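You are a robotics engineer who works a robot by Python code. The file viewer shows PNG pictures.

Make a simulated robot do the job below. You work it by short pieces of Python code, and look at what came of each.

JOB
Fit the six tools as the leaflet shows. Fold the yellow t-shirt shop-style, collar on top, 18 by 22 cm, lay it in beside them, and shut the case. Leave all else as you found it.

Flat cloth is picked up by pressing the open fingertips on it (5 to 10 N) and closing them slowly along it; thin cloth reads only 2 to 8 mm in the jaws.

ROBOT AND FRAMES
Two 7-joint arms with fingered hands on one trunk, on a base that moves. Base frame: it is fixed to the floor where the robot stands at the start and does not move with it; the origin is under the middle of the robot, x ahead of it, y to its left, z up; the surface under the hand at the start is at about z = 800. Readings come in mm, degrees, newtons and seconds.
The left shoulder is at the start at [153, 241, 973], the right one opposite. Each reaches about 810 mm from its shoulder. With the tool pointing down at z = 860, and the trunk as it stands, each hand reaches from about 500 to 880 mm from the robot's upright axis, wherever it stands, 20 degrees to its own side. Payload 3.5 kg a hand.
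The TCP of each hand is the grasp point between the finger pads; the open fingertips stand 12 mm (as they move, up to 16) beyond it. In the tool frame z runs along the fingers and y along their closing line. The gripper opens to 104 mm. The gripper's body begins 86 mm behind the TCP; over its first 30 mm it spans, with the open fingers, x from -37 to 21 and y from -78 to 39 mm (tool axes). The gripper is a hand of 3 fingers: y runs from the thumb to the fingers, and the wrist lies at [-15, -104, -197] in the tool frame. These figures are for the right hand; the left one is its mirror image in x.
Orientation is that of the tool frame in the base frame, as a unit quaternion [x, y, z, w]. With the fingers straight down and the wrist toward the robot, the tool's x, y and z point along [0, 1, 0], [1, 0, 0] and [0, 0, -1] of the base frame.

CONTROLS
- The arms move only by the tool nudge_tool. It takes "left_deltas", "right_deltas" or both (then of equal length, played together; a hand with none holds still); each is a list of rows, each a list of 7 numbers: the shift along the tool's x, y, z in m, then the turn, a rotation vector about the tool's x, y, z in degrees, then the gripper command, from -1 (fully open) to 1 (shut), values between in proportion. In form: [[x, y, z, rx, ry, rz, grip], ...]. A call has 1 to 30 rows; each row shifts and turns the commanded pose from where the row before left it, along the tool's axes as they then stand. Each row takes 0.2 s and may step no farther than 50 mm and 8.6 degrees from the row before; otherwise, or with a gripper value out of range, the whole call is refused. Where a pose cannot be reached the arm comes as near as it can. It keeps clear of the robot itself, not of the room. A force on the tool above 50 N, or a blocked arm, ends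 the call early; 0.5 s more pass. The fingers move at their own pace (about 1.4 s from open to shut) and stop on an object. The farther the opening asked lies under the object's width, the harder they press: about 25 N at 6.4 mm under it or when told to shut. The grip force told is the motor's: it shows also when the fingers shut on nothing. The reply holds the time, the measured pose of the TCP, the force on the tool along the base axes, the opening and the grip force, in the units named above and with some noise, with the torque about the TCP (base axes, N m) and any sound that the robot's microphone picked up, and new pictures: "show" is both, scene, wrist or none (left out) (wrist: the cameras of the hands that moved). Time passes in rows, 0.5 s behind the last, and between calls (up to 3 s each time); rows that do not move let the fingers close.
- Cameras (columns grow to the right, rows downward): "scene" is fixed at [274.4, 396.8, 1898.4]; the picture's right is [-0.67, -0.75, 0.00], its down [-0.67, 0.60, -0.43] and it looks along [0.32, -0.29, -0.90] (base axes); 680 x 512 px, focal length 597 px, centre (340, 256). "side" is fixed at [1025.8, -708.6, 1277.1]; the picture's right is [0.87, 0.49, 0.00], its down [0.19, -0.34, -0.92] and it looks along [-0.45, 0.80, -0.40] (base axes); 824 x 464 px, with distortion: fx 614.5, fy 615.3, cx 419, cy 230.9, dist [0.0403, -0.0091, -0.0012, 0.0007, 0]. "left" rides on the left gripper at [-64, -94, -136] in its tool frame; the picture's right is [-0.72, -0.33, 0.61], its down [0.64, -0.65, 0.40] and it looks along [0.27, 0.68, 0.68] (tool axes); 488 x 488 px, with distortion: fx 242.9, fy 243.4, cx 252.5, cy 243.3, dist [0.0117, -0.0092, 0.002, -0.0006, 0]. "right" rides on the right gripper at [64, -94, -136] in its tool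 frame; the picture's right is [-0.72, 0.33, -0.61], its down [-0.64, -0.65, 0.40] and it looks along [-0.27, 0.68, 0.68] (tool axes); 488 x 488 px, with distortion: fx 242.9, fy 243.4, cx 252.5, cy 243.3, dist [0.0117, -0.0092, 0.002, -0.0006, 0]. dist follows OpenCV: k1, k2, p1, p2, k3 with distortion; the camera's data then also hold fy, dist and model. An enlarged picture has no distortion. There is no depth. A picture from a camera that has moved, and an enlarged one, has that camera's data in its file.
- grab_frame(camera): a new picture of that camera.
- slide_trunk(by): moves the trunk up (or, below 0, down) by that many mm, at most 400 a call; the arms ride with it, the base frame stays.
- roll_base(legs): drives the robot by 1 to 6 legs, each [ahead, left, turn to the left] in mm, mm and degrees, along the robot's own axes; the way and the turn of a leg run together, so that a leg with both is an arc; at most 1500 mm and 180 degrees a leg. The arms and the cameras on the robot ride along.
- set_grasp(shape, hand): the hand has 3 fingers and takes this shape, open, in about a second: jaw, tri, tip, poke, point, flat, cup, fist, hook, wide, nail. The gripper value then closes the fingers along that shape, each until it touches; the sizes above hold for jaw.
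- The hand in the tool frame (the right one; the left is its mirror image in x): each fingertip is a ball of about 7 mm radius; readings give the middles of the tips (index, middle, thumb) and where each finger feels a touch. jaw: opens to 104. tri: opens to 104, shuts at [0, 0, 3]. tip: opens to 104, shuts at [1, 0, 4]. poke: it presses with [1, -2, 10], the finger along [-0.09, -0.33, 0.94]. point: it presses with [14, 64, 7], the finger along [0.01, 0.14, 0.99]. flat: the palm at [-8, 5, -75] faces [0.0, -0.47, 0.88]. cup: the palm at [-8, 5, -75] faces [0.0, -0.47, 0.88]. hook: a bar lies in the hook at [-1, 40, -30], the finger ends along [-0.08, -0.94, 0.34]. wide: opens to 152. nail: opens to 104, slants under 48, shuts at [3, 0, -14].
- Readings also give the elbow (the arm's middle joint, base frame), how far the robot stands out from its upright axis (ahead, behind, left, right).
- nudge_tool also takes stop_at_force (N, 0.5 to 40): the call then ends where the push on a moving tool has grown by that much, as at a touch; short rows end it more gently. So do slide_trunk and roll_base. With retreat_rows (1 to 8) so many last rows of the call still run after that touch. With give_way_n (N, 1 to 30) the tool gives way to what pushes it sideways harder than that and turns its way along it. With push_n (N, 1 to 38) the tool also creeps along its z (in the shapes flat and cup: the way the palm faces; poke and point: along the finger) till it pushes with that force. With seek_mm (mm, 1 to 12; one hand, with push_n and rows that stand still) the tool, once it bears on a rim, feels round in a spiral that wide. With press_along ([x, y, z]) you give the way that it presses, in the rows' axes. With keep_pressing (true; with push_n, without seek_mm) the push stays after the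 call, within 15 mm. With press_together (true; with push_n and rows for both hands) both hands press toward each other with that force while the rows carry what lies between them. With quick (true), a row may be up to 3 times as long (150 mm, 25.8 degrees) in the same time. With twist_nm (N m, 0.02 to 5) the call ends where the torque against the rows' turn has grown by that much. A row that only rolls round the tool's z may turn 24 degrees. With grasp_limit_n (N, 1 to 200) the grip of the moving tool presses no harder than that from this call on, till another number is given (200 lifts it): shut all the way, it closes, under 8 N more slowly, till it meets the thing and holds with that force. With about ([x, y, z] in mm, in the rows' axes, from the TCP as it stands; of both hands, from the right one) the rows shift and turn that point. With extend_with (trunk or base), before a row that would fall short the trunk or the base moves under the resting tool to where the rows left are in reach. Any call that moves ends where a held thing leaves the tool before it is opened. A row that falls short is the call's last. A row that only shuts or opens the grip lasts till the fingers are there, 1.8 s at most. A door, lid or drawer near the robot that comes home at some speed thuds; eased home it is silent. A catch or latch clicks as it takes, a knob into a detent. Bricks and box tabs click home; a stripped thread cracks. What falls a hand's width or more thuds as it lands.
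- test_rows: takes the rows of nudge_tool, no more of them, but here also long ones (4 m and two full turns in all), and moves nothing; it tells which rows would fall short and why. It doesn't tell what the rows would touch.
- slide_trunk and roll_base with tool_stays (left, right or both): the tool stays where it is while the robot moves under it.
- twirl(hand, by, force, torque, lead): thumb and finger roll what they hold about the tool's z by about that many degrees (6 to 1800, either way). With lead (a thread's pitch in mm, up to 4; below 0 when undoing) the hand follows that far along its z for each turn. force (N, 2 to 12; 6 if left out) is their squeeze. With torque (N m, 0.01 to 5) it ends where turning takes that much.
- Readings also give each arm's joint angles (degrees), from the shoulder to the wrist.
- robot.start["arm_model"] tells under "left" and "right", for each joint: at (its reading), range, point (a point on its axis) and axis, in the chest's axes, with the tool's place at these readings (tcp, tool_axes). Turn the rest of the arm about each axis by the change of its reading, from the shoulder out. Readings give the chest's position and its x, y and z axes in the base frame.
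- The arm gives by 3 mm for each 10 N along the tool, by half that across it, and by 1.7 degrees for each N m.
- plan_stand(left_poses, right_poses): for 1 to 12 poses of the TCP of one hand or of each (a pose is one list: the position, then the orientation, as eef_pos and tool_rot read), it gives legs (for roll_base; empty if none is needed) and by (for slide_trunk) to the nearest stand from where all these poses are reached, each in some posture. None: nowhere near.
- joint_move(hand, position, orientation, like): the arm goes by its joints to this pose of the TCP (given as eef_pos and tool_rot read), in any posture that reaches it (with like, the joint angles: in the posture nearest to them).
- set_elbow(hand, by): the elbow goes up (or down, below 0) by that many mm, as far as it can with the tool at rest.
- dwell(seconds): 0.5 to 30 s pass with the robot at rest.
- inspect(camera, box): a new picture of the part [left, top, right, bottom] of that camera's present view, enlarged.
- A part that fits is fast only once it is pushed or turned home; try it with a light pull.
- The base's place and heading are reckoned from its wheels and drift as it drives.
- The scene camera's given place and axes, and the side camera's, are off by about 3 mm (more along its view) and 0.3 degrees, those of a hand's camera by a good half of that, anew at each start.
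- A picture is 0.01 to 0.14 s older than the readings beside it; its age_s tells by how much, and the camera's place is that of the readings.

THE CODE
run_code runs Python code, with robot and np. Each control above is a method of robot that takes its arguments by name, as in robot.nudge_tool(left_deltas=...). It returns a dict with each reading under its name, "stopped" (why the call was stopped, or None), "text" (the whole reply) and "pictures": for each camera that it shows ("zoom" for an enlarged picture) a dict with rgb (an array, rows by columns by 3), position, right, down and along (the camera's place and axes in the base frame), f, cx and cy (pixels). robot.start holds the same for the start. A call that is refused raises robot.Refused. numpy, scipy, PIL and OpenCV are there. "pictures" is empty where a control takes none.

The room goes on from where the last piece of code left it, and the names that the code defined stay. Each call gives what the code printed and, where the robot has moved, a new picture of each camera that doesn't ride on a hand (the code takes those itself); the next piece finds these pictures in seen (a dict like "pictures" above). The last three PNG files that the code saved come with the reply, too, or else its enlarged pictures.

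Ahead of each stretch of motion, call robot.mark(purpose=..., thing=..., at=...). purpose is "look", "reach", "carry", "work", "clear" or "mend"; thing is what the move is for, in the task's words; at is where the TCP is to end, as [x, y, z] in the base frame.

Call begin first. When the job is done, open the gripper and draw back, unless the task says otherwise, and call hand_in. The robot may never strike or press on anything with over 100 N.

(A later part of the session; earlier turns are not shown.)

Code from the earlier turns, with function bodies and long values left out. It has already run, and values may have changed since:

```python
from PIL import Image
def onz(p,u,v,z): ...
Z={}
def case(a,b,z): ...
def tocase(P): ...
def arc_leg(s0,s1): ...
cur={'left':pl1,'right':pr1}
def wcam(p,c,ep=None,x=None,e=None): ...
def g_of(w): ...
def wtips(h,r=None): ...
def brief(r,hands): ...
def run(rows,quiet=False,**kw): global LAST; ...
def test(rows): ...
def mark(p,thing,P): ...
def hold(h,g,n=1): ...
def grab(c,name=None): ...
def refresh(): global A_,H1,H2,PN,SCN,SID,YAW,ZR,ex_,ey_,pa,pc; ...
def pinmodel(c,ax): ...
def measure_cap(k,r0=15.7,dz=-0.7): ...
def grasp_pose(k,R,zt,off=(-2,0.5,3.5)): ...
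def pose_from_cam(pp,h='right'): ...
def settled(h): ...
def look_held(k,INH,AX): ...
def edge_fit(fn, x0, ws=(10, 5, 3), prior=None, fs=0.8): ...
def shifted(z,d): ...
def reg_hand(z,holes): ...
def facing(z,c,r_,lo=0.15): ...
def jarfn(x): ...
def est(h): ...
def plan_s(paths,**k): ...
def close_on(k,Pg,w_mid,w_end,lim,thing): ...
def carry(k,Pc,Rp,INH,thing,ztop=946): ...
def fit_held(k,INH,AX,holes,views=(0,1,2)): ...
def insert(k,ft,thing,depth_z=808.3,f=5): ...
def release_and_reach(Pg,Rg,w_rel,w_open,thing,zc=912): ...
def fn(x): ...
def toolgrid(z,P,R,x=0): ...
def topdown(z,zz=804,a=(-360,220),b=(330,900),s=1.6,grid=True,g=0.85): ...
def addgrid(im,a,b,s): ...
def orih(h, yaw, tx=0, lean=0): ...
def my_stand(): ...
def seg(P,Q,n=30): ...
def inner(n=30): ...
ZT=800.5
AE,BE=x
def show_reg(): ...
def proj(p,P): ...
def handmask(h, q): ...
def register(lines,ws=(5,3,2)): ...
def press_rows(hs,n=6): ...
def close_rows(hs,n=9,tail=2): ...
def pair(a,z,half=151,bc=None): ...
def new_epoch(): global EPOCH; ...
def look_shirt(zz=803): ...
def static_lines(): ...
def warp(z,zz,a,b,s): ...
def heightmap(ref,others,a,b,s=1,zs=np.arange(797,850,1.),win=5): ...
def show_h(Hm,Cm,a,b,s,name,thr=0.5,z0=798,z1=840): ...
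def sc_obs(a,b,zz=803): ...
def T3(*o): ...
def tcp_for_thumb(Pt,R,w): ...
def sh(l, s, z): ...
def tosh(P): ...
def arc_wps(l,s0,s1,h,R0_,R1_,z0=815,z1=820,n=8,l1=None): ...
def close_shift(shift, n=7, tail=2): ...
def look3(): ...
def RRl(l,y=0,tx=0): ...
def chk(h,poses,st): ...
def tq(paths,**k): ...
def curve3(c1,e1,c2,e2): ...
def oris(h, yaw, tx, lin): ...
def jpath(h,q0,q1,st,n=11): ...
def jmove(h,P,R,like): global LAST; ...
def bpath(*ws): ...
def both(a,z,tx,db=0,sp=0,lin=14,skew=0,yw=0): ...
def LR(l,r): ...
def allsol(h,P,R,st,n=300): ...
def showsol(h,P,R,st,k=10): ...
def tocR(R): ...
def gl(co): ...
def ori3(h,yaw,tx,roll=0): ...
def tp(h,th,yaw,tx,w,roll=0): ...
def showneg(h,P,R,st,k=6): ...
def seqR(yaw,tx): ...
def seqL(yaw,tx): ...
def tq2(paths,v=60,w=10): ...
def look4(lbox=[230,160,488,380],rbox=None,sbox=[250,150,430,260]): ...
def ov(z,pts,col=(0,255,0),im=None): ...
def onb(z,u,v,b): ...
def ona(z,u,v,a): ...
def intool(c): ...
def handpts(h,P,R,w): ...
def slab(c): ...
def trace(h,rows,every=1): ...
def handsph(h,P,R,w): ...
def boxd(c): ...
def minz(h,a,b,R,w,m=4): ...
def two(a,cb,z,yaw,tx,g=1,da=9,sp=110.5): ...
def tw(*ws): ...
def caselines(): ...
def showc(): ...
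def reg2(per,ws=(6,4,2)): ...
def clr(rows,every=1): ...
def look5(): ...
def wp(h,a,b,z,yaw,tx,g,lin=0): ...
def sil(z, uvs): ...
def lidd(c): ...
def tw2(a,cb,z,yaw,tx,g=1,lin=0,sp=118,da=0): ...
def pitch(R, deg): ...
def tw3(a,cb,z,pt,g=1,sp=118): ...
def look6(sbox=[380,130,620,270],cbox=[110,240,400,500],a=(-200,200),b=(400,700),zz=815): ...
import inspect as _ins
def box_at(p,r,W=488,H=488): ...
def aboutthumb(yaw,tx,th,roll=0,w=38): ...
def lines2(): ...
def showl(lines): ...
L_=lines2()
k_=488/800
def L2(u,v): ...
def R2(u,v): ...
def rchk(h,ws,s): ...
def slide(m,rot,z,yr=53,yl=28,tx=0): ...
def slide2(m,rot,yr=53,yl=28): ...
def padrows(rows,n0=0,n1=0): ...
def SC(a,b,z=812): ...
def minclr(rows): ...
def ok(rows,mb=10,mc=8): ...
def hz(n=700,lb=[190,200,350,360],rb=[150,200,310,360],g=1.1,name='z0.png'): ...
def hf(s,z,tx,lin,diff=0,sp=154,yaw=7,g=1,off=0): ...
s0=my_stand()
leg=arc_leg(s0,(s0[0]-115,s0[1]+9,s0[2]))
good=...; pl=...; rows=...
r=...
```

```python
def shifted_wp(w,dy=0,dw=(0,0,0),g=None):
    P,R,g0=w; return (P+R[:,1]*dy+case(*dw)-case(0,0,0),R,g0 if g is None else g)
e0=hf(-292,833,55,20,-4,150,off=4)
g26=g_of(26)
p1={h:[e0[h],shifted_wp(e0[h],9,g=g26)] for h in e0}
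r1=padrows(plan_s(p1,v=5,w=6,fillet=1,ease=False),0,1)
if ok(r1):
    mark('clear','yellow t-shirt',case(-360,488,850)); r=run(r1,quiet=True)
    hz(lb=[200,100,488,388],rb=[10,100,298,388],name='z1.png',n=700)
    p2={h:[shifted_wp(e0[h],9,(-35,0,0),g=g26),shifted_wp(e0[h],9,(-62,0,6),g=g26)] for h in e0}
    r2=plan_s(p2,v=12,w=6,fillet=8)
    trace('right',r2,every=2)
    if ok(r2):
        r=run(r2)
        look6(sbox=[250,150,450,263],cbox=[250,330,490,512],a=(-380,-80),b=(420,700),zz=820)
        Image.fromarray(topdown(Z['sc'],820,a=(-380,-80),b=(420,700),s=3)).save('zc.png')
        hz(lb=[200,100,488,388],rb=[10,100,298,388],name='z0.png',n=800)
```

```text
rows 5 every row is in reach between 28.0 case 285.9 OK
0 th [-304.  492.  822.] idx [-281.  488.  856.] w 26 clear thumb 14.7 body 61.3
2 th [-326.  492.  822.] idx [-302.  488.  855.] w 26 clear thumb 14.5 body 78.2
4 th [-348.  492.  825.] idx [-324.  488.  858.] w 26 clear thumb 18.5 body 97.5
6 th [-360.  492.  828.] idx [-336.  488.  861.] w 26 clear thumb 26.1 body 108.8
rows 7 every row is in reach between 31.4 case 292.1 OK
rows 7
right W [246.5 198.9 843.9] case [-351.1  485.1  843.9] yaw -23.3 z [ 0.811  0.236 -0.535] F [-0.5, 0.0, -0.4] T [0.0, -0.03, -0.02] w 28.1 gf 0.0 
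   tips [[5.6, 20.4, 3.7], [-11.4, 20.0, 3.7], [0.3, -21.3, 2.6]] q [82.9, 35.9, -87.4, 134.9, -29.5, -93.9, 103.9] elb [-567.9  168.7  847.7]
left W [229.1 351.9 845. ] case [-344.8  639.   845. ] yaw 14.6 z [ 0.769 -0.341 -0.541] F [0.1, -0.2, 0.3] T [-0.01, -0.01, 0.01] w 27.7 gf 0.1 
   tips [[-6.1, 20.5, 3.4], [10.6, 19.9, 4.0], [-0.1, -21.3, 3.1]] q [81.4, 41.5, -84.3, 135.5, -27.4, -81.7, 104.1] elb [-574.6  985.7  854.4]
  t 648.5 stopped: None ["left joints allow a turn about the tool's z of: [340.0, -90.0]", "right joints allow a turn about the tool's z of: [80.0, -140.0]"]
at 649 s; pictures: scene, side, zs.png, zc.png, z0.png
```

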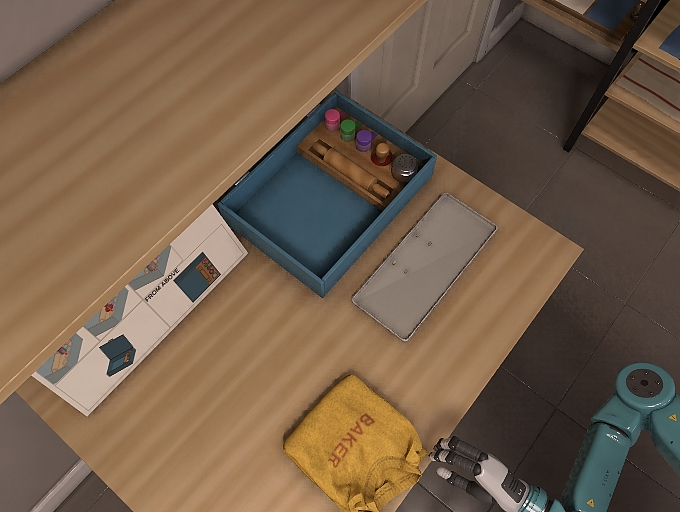

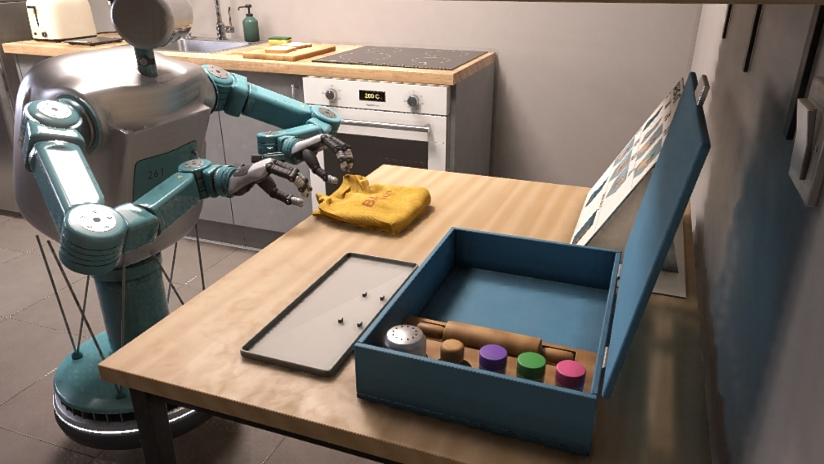

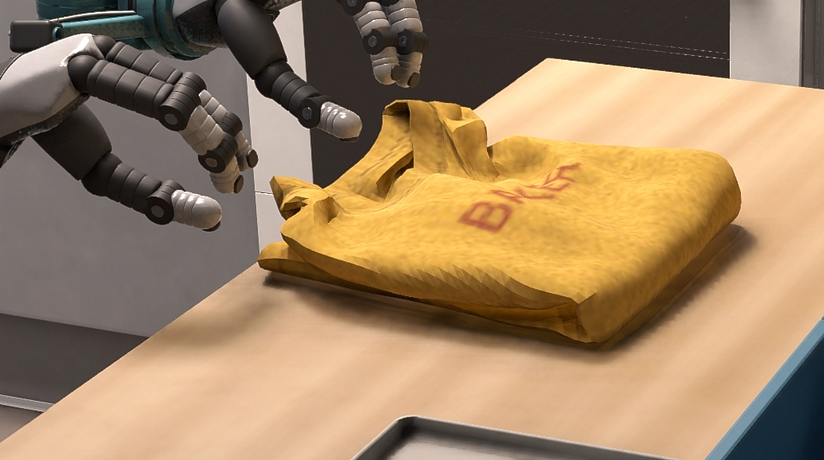

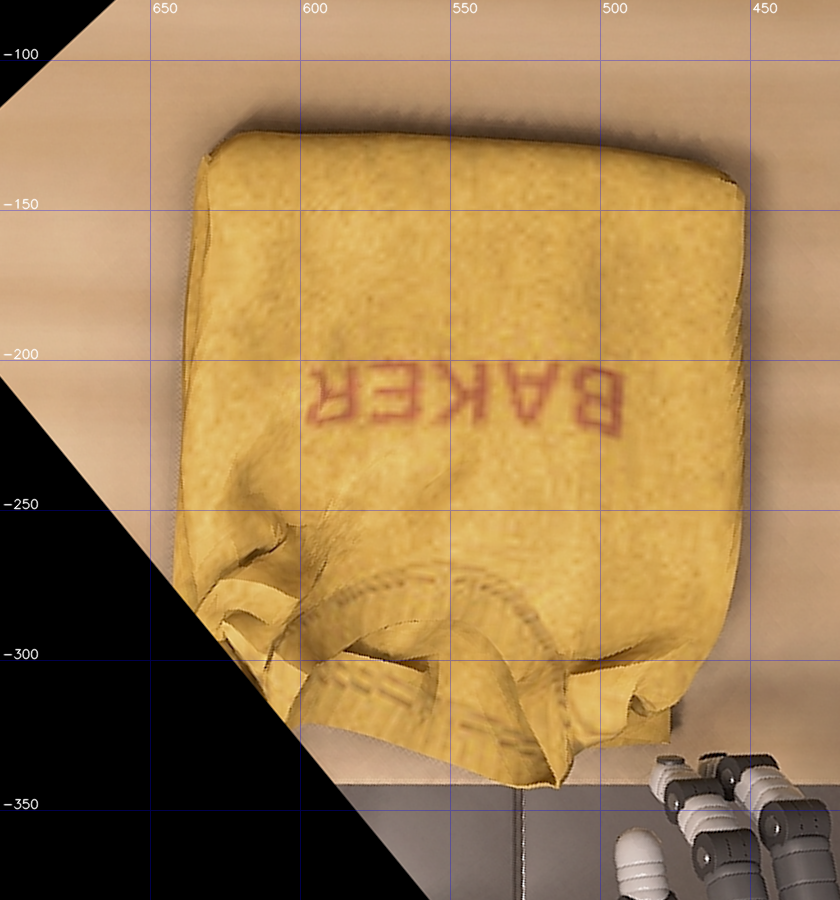

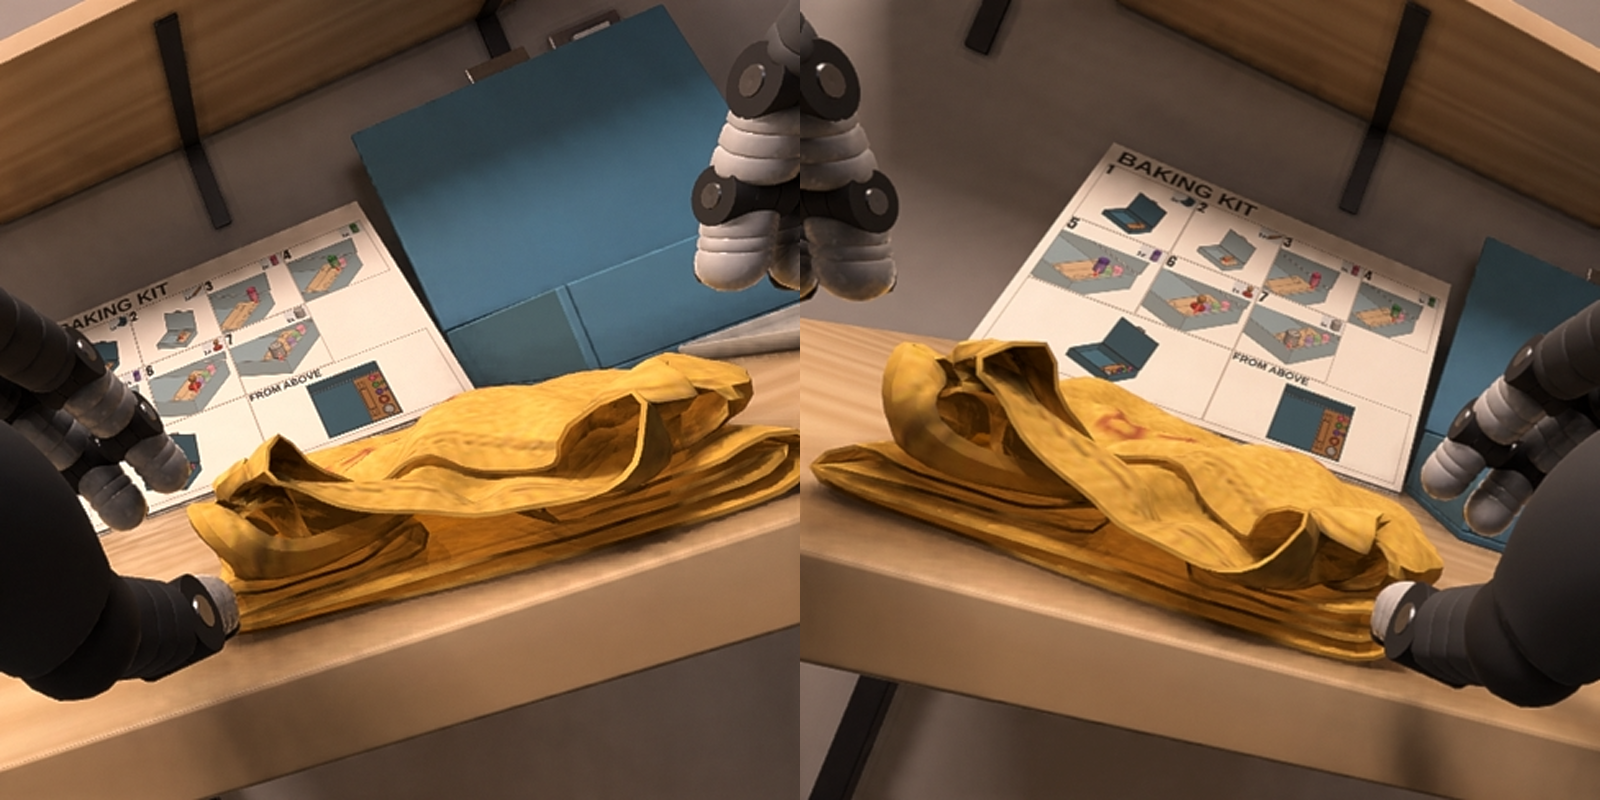

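```python
grab('left');grab('right')
g60=g_of(60)
pl={'right':[wp('right',-345,492,890,5,36,g_of(36),12),wp('right',-250,535,892,4,8,g_of(52),3),wp('right',-197,547,860,3,-3,g60),wp('right',-197,547,828,3,-3,g60)],
    'left':[tp('left',(-385,662,828),30,55,36),tp('left',(-395,685,815),46,56,50),tp('left',(-390,695,800),56,60,64),tp('left',(-385,695,790),60,62,70)]}
rows=plan_s(pl,v=30,w=7,fillet=20)
trace('left',rows,every=3); trace('right',rows,every=3)
good=ok(rows)
showl([seg(case(AE,380,ZT),case(AE,720,ZT),60),seg(case(AE,380,775.5),case(AE,720,775.5),60),L_[3],L_[5],L_[6],L_[2]])
```

```text
0 th [-358.  637.  827.] idx [-334.  636.  862.] w 27 clear thumb 24.8 body 100.3
3 th [-381.  658.  827.] idx [-358.  642.  868.] w 35 clear thumb 40.9 body 113.9
6 th [-391.  675.  821.] idx [-369.  649.  869.] w 44 clear thumb 46.5 body 107.0
9 th [-393.  690.  808.] idx [-373.  657.  869.] w 57 clear thumb 44.7 body 85.5
12 th [-385.  695.  790.] idx [-370.  657.  865.] w 70 clear thumb 36.2 body 57.2
0 th [-360.  492.  832.] idx [-334.  488.  866.] w 27 clear thumb 29.8 body 112.2
3 th [-361.  495.  863.] idx [-323.  497.  895.] w 35 clear thumb 59.4 body 140.9
6 th [-319.  516.  877.] idx [-263.  523.  898.] w 45 clear thumb 70.2 body 147.9
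9 th [-260.  539.  871.] idx [-189.  549.  874.] w 56 clear thumb 64.0 body 157.1
12 th [-235.  545.  826.] idx [-161.  555.  822.] w 60 clear thumb 19.3 body 111.3
rows 13 every row is in reach between 41.8 case 209.8 OK
at 649 s; pictures: scene, side, c_left.png, c_right.png
```

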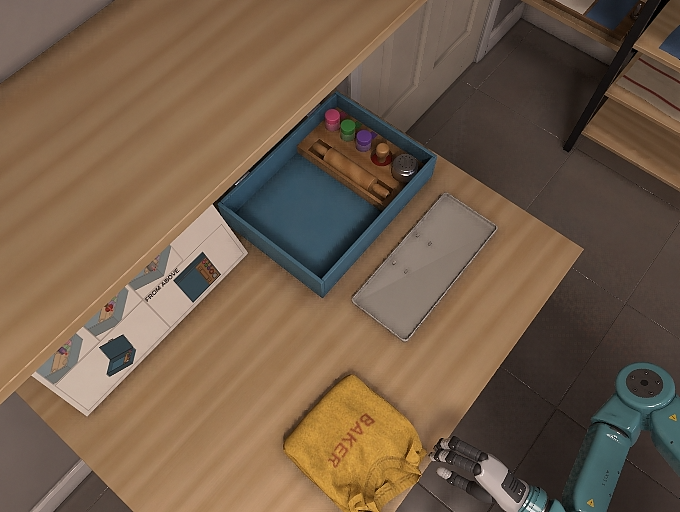

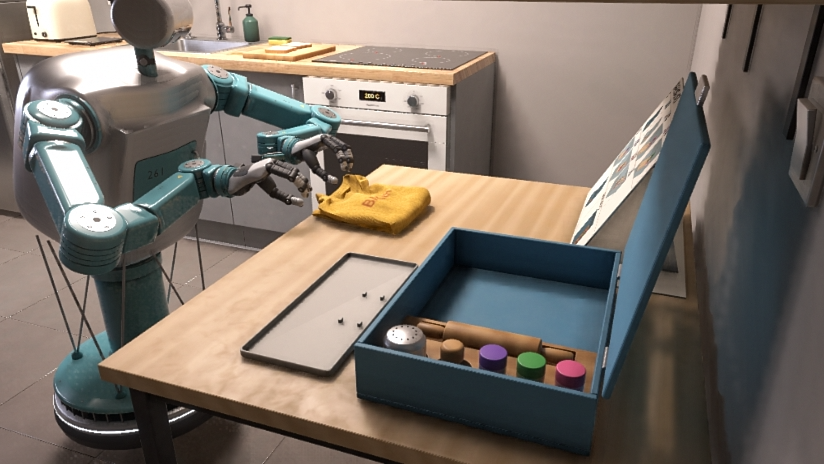

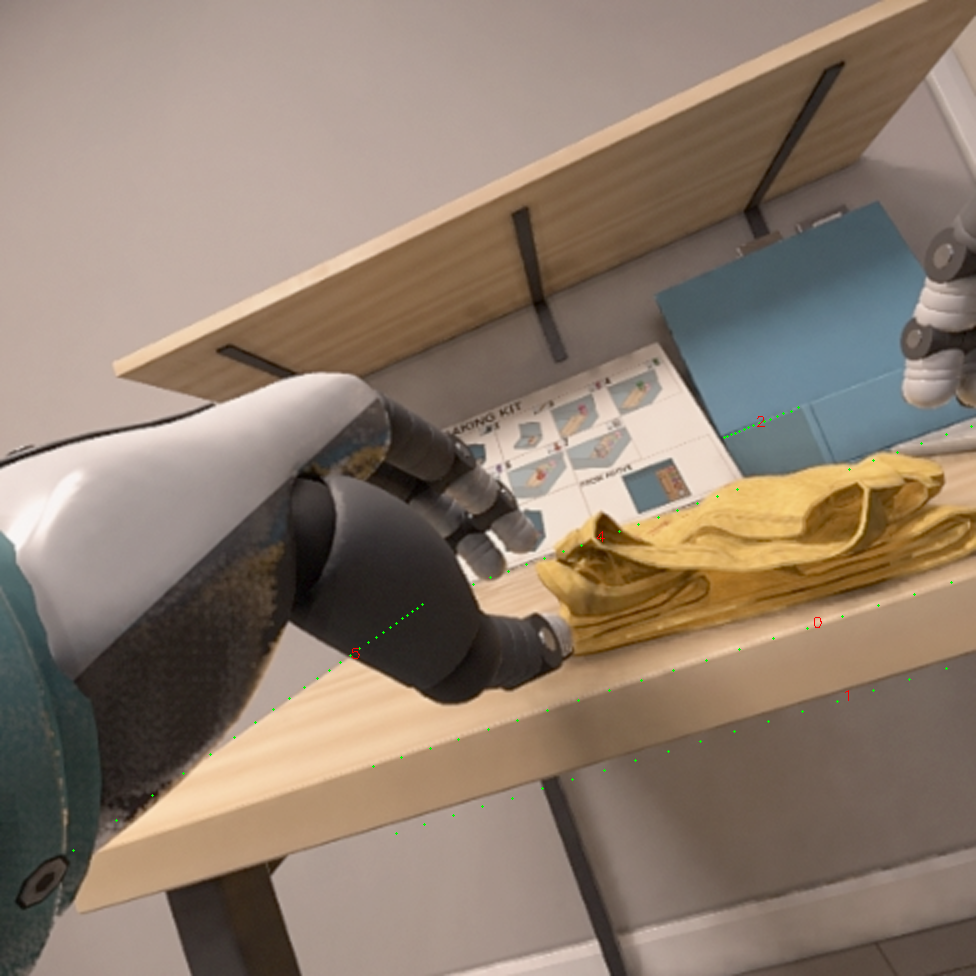

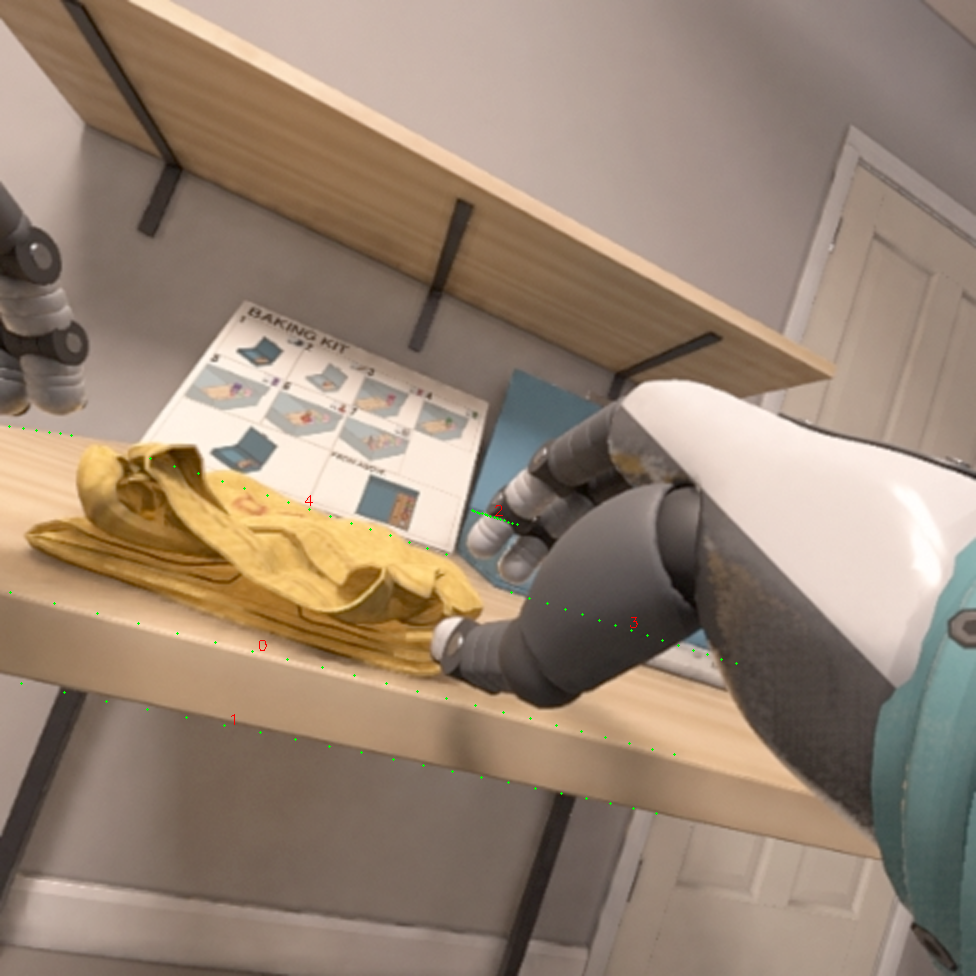

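```python
if good:
    mark('reach','folded yellow t-shirt',pl['right'][-1][0]); r=run(rows,quiet=True)
    r=run(press_rows(['right'],4),push_n=3)
    P,R=est('right'); print(tocase(P),[tocase(P+R@np.array(t_)).tolist() for t_ in r['right_fingertips']],r['right_ft_force'])
    look6(sbox=[250,150,450,263],cbox=[250,330,490,512],a=(-380,-80),b=(420,700),zz=820)
    Image.fromarray(topdown(Z['sc'],820,a=(-380,-80),b=(420,700),s=3)).save('zc.png')
```

```text
rows 4
right W [386.3 285.  825.1] case [-199.7  548.7  825.1] yaw 3.1 z [-0.054 -0.002 -0.999] F [-1.0, 0.1, -0.3] T [-0.01, 0.0, -0.02] w 58.1 gf 0.1 
   tips [[5.8, 36.6, 4.6], [-11.1, 37.6, 4.6], [-0.4, -38.6, 3.6]] q [109.5, 2.2, -71.8, 54.1, 53.1, -79.2, 45.8] elb [-492.7  337.9  968. ]
  t 654.2 stopped: None ['left_mean force: [-0.03, 0.03, -0.02]', 'right_mean force: [0.05, -0.15, 0.43]', "right joints allow a turn about the tool's z of: [40.0, -50.0]"]
[-198.9  548.2  823.9] [[-163.0, 555.9, 817.3], [-161.1, 539.1, 817.3], [-237.6, 545.7, 822.4]] [-1.0, 0.1, -0.3]
at 654 s; pictures: scene, side, zs.png, z0.png, zc.png
```

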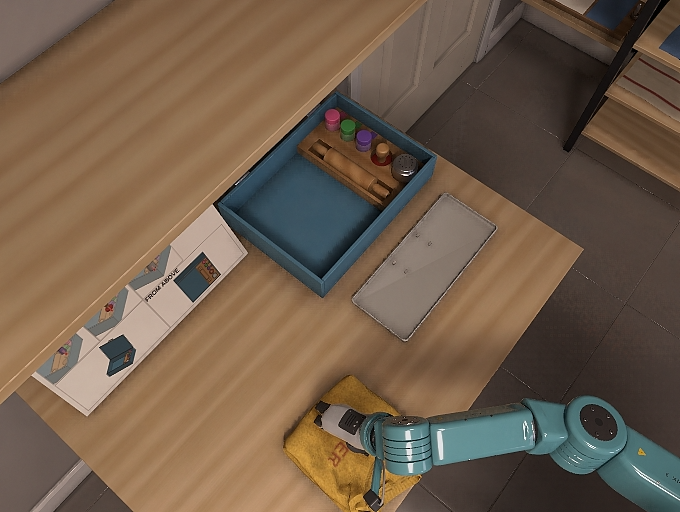

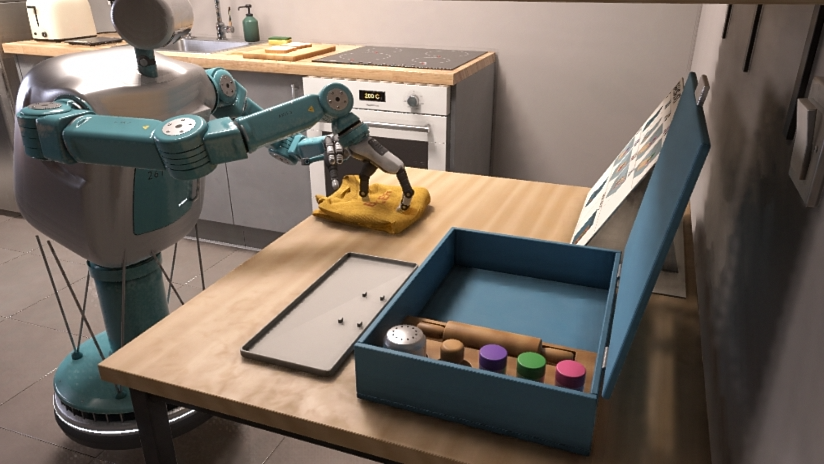

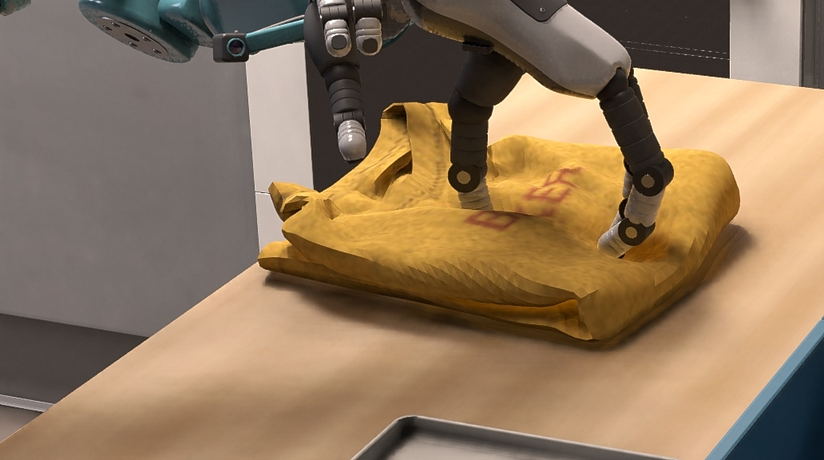

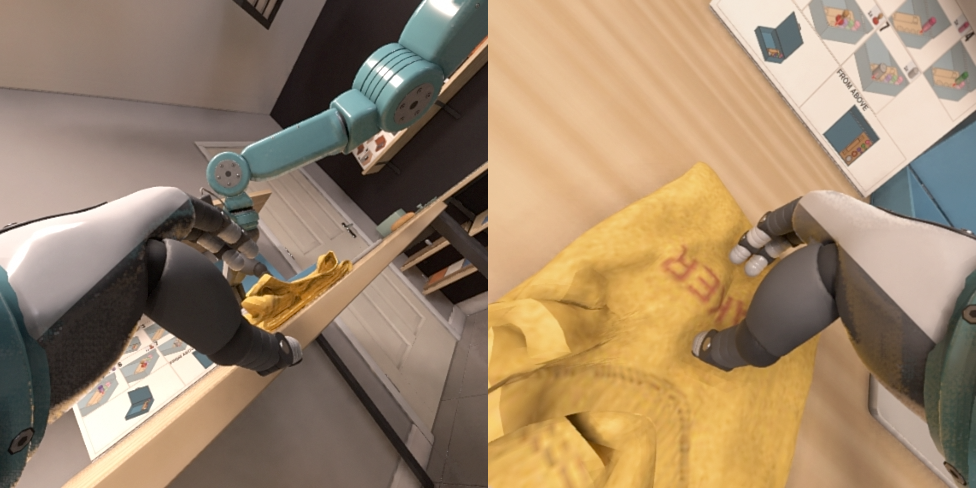

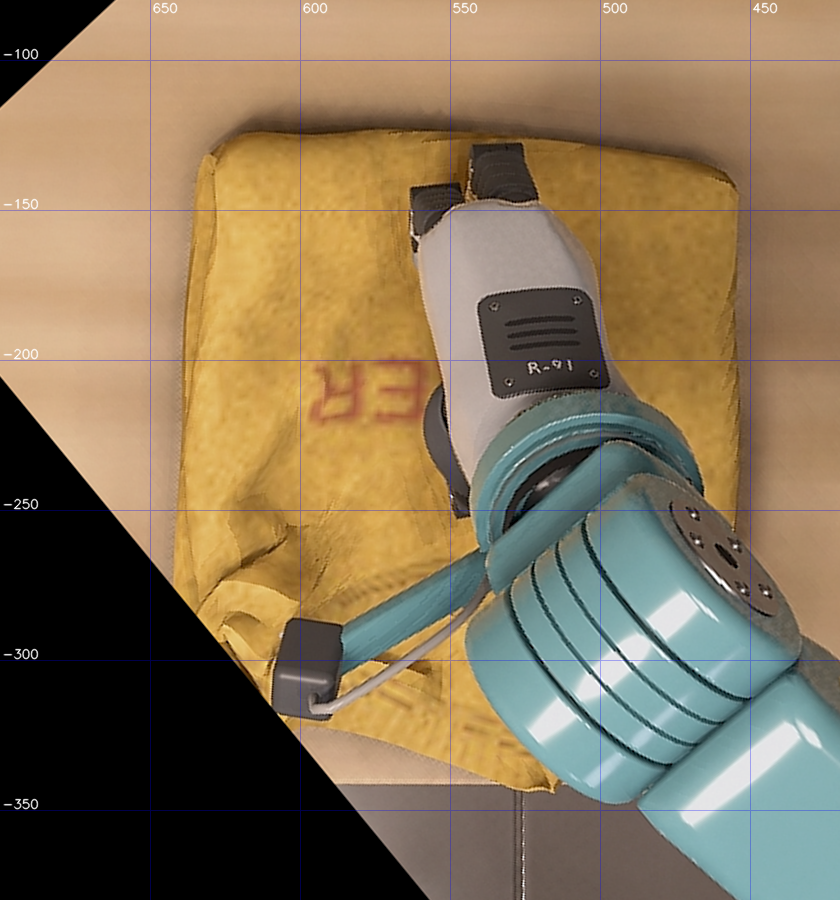

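```python
z0_=est('right')[0][2]
pl={'right':[wp('right',-276,549,z0_,8,-3,g60)]}
rows=padrows(plan_s(pl,v=10,w=5),4)
if ok(rows):
    mark('work','folded yellow t-shirt',pl['right'][-1][0]); r=run(rows,push_n=3.5)
    look6(sbox=[215,150,415,263],cbox=[280,350,500,512],a=(-430,-130),b=(420,700),zz=820)
    Image.fromarray(topdown(Z['sc'],815,a=(-430,-130),b=(420,700),s=3)).save('zc.png')
    hz(lb=[220,200,400,380],rb=[0,150,338,488],name='z0.png',n=800)
```

```text
rows 14 every row is in reach between 75.9 case 211.8 OK
rows 14
right W [311.6 273.2 819.9] case [-275.3  548.6  819.9] yaw 7.8 z [-0.051 -0.007 -0.999] F [0.6, -0.3, 3.0] T [-0.02, -0.08, -0.01] w 61.5 gf 0.0 
   tips [[5.8, 36.6, 4.6], [-11.1, 37.6, 4.6], [-0.4, -38.6, 3.6]] q [105.0, 12.8, -70.9, 83.9, 52.0, -88.2, 56.3] elb [-495.9  283.2  945.6]
  t 657.8 stopped: None ["right joints allow a turn about the tool's z of: [80.0, -90.0]"]
at 659 s; pictures: scene, side, zs.png, zc.png, z0.png
```

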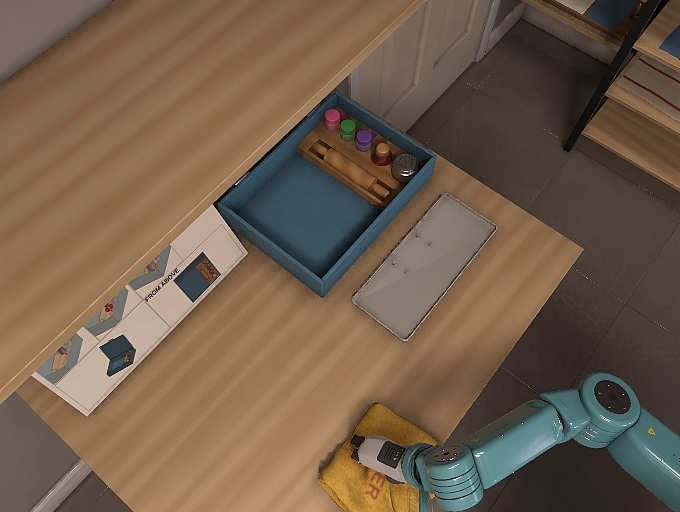

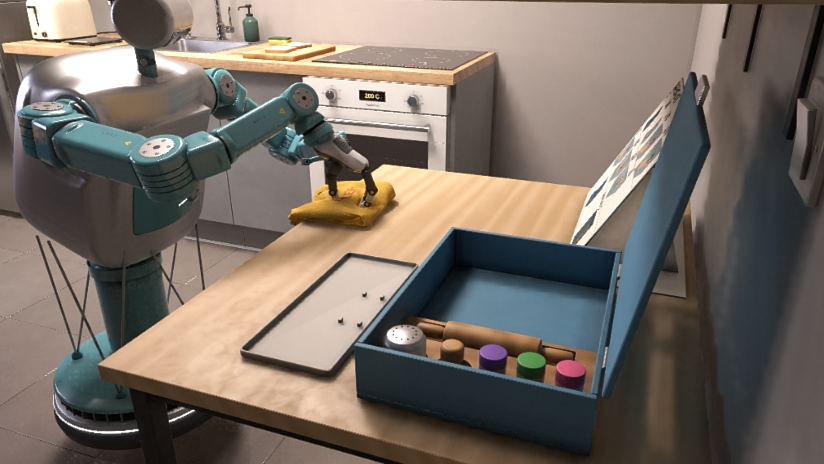

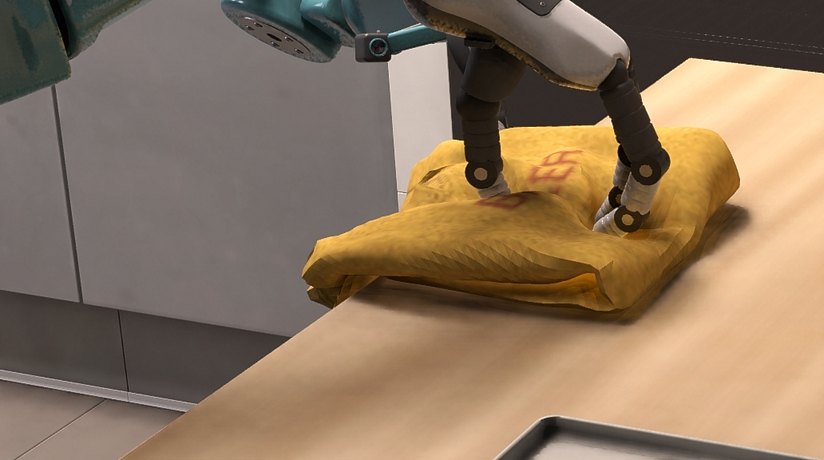

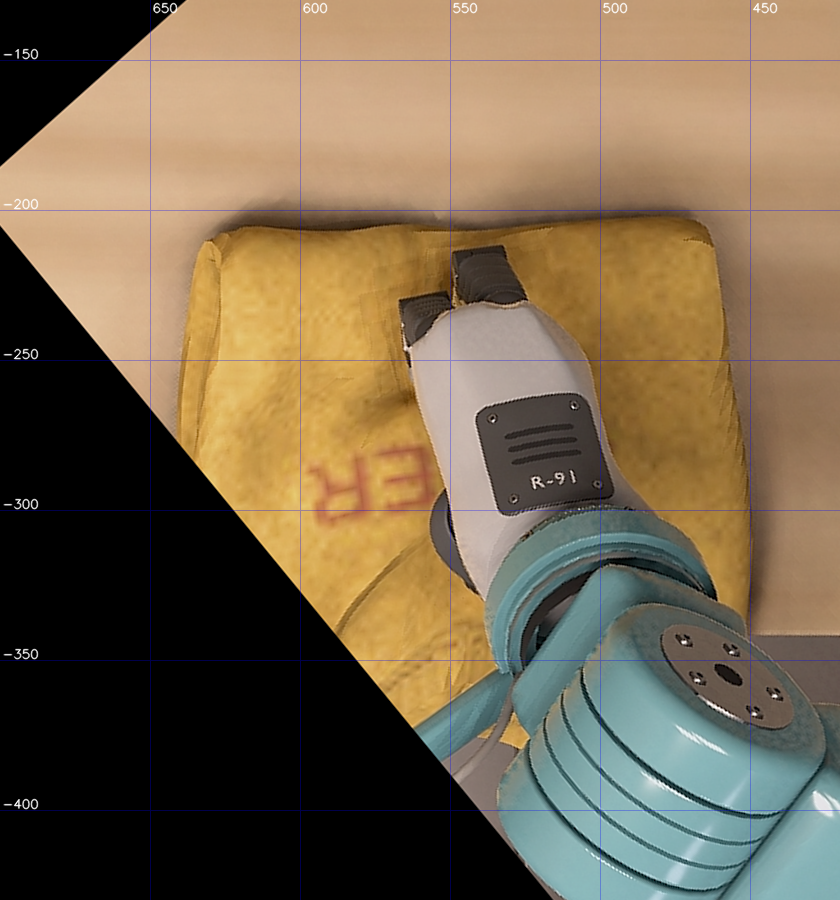

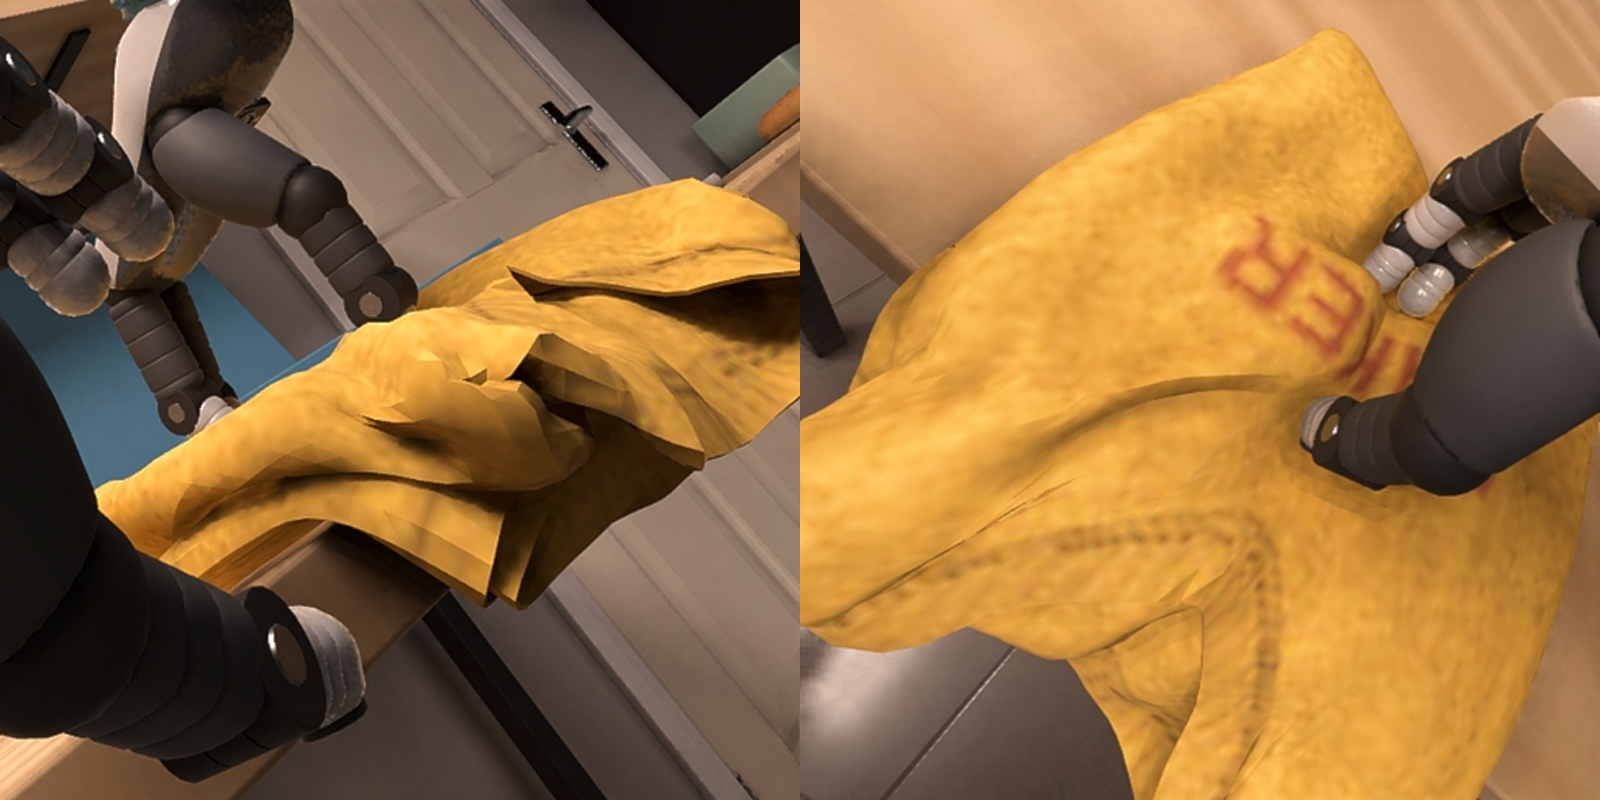

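```python
eT=lambda b0,b1: seg(case(AE,b0,ZT),case(AE,b1,ZT),40); eB=lambda b0,b1,z=776.5: seg(case(AE,b0,z),case(AE,b1,z),40)
showl([eT(100,850),eB(100,850),L_[3],L_[4],L_[5],L_[6],L_[2]])
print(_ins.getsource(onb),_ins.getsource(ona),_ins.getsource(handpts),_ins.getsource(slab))
```

```text
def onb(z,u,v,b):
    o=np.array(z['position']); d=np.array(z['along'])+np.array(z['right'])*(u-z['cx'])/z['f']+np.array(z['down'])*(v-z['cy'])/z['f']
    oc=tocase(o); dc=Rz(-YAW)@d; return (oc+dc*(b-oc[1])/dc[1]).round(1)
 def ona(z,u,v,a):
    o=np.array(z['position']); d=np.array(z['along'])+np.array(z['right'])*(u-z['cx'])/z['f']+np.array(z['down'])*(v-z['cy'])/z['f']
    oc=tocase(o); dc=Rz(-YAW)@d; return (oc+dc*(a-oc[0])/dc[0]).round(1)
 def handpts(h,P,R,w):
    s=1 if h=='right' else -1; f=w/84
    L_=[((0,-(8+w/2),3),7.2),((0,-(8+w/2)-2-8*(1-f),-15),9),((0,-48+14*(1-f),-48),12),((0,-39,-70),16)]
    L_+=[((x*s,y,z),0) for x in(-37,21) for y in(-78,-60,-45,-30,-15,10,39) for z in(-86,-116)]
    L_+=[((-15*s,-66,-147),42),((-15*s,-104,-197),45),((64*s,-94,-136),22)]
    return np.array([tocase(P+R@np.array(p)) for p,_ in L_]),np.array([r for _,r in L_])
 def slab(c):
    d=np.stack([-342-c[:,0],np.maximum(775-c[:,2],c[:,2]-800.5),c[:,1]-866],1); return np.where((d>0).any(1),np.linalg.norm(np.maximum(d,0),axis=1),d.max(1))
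at 659 s; pictures: c_left.png, c_right.png
```

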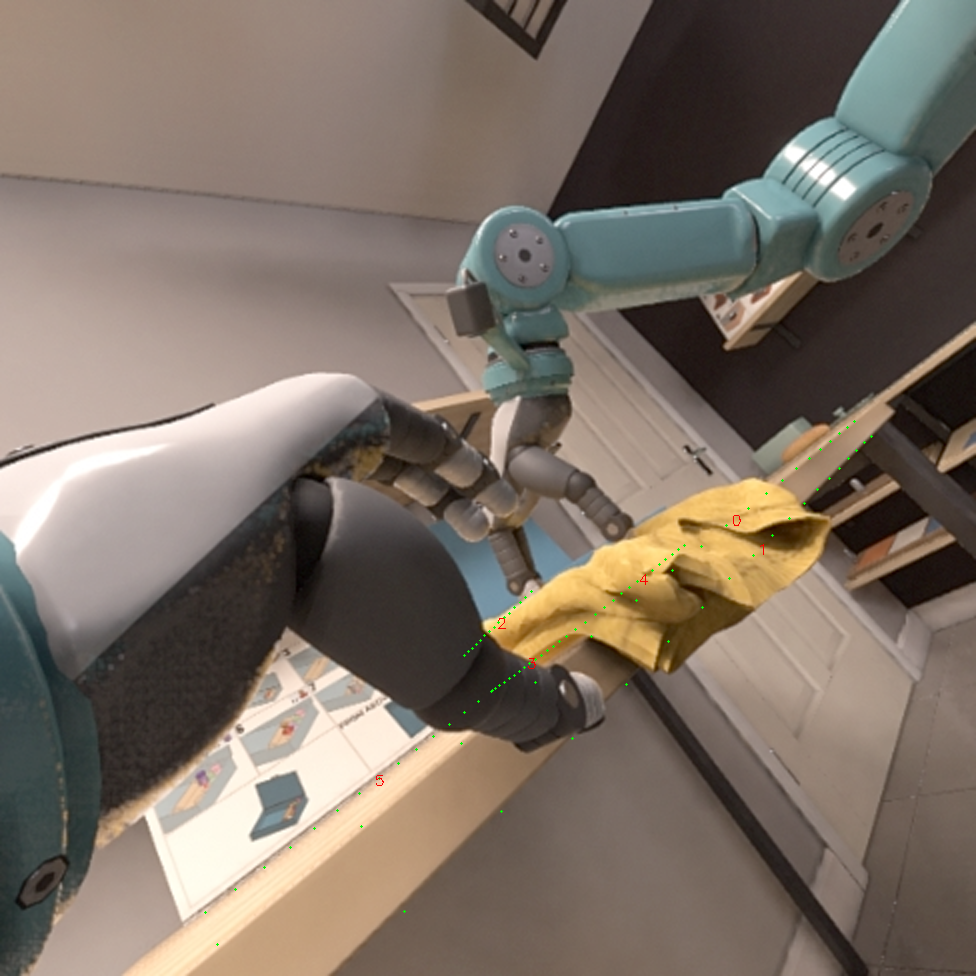

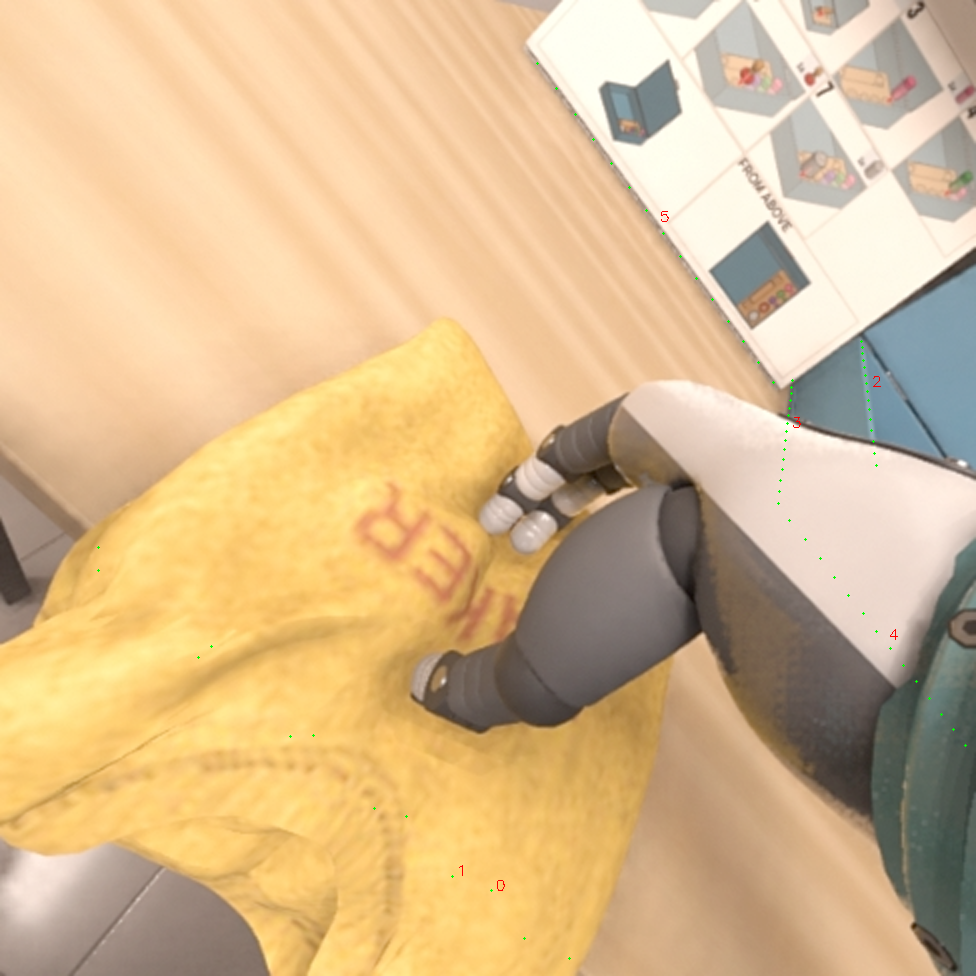

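```python
reg2({'left':[eB(660,760),eB(100,380)],'right':[eT(650,700),eB(650,700),L_[6],seg(case(150,369,873.7),case(255,369,873.7))]},ws=(3,2,1.5)); print(my_stand())
hz(lb=[220,200,400,380],rb=[0,150,338,488],name='z0.png',n=800)
zl=Z['l2']; zr=Z['r2']; print(tocase(zl['position']))
print('crease at table edge',ona(zl,325*k_,520*k_,-342))
for nm,(u,v) in {'hem corner low':(487,605),'hem corner top':(502,512),'hem2':(518,608),'upper corner':(590,440),'upper bottom':(520,490),'collar tip':(540,335),'collar2':(703,468)}.items():
    print(nm,[onb(zl,u*k_,v*k_,b).tolist() for b in(635,620,600)])
print('right cam: left edge at table edge',tocase(onz(zr,(915-800)*k_,270*k_,815)), 'upper corner',tocase(onz(zr,(850-800)*k_,385*k_,810)))
im=topdown(wcam(cur['right'],'right'),812,a=(-420,-180),b=(440,680),s=3.5); Image.fromarray(im).save('z1.png')
```

```text
{('left', 0): 20, ('left', 1): 30, ('right', 0): 11, ('right', 1): 11, ('right', 2): 28, ('right', 3): 28}
epoch 15 [ 8.93 -3.15  0.56 -1.22] change [ -4.5 -20.5   6.6]
(np.float64(-951.1), np.float64(551.2), np.float64(-0.05830313650243468))
[-524.9  777.9  810.1]
crease at table edge [-342.   620.2  801.9]
hem corner low [[-380.3, 635.0, 776.4], [-365.1, 620.0, 772.9], [-344.9, 600.0, 768.2]]
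hem corner top [[-396.2, 635.0, 788.1], [-382.7, 620.0, 785.8], [-364.7, 600.0, 782.7]]
hem2 [[-385.7, 635.0, 773.9], [-371.1, 620.0, 770.1], [-351.6, 600.0, 765.0]]
upper corner [[-419.0, 635.0, 790.6], [-407.9, 620.0, 788.6], [-393.1, 600.0, 785.9]]
upper bottom [[-402.2, 635.0, 789.6], [-389.3, 620.0, 787.4], [-372.1, 600.0, 784.6]]
collar tip [[-424.4, 635.0, 806.9], [-413.8, 620.0, 806.6], [-399.8, 600.0, 806.2]]
collar2 [[-430.8, 635.0, 780.0], [-420.9, 620.0, 776.8], [-407.7, 600.0, 772.6]]
right cam: left edge at table edge [-351.2  626.9  815. ] upper corner [-371.3  616.2  810. ]
at 659 s; pictures: z0.png, z1.png
```

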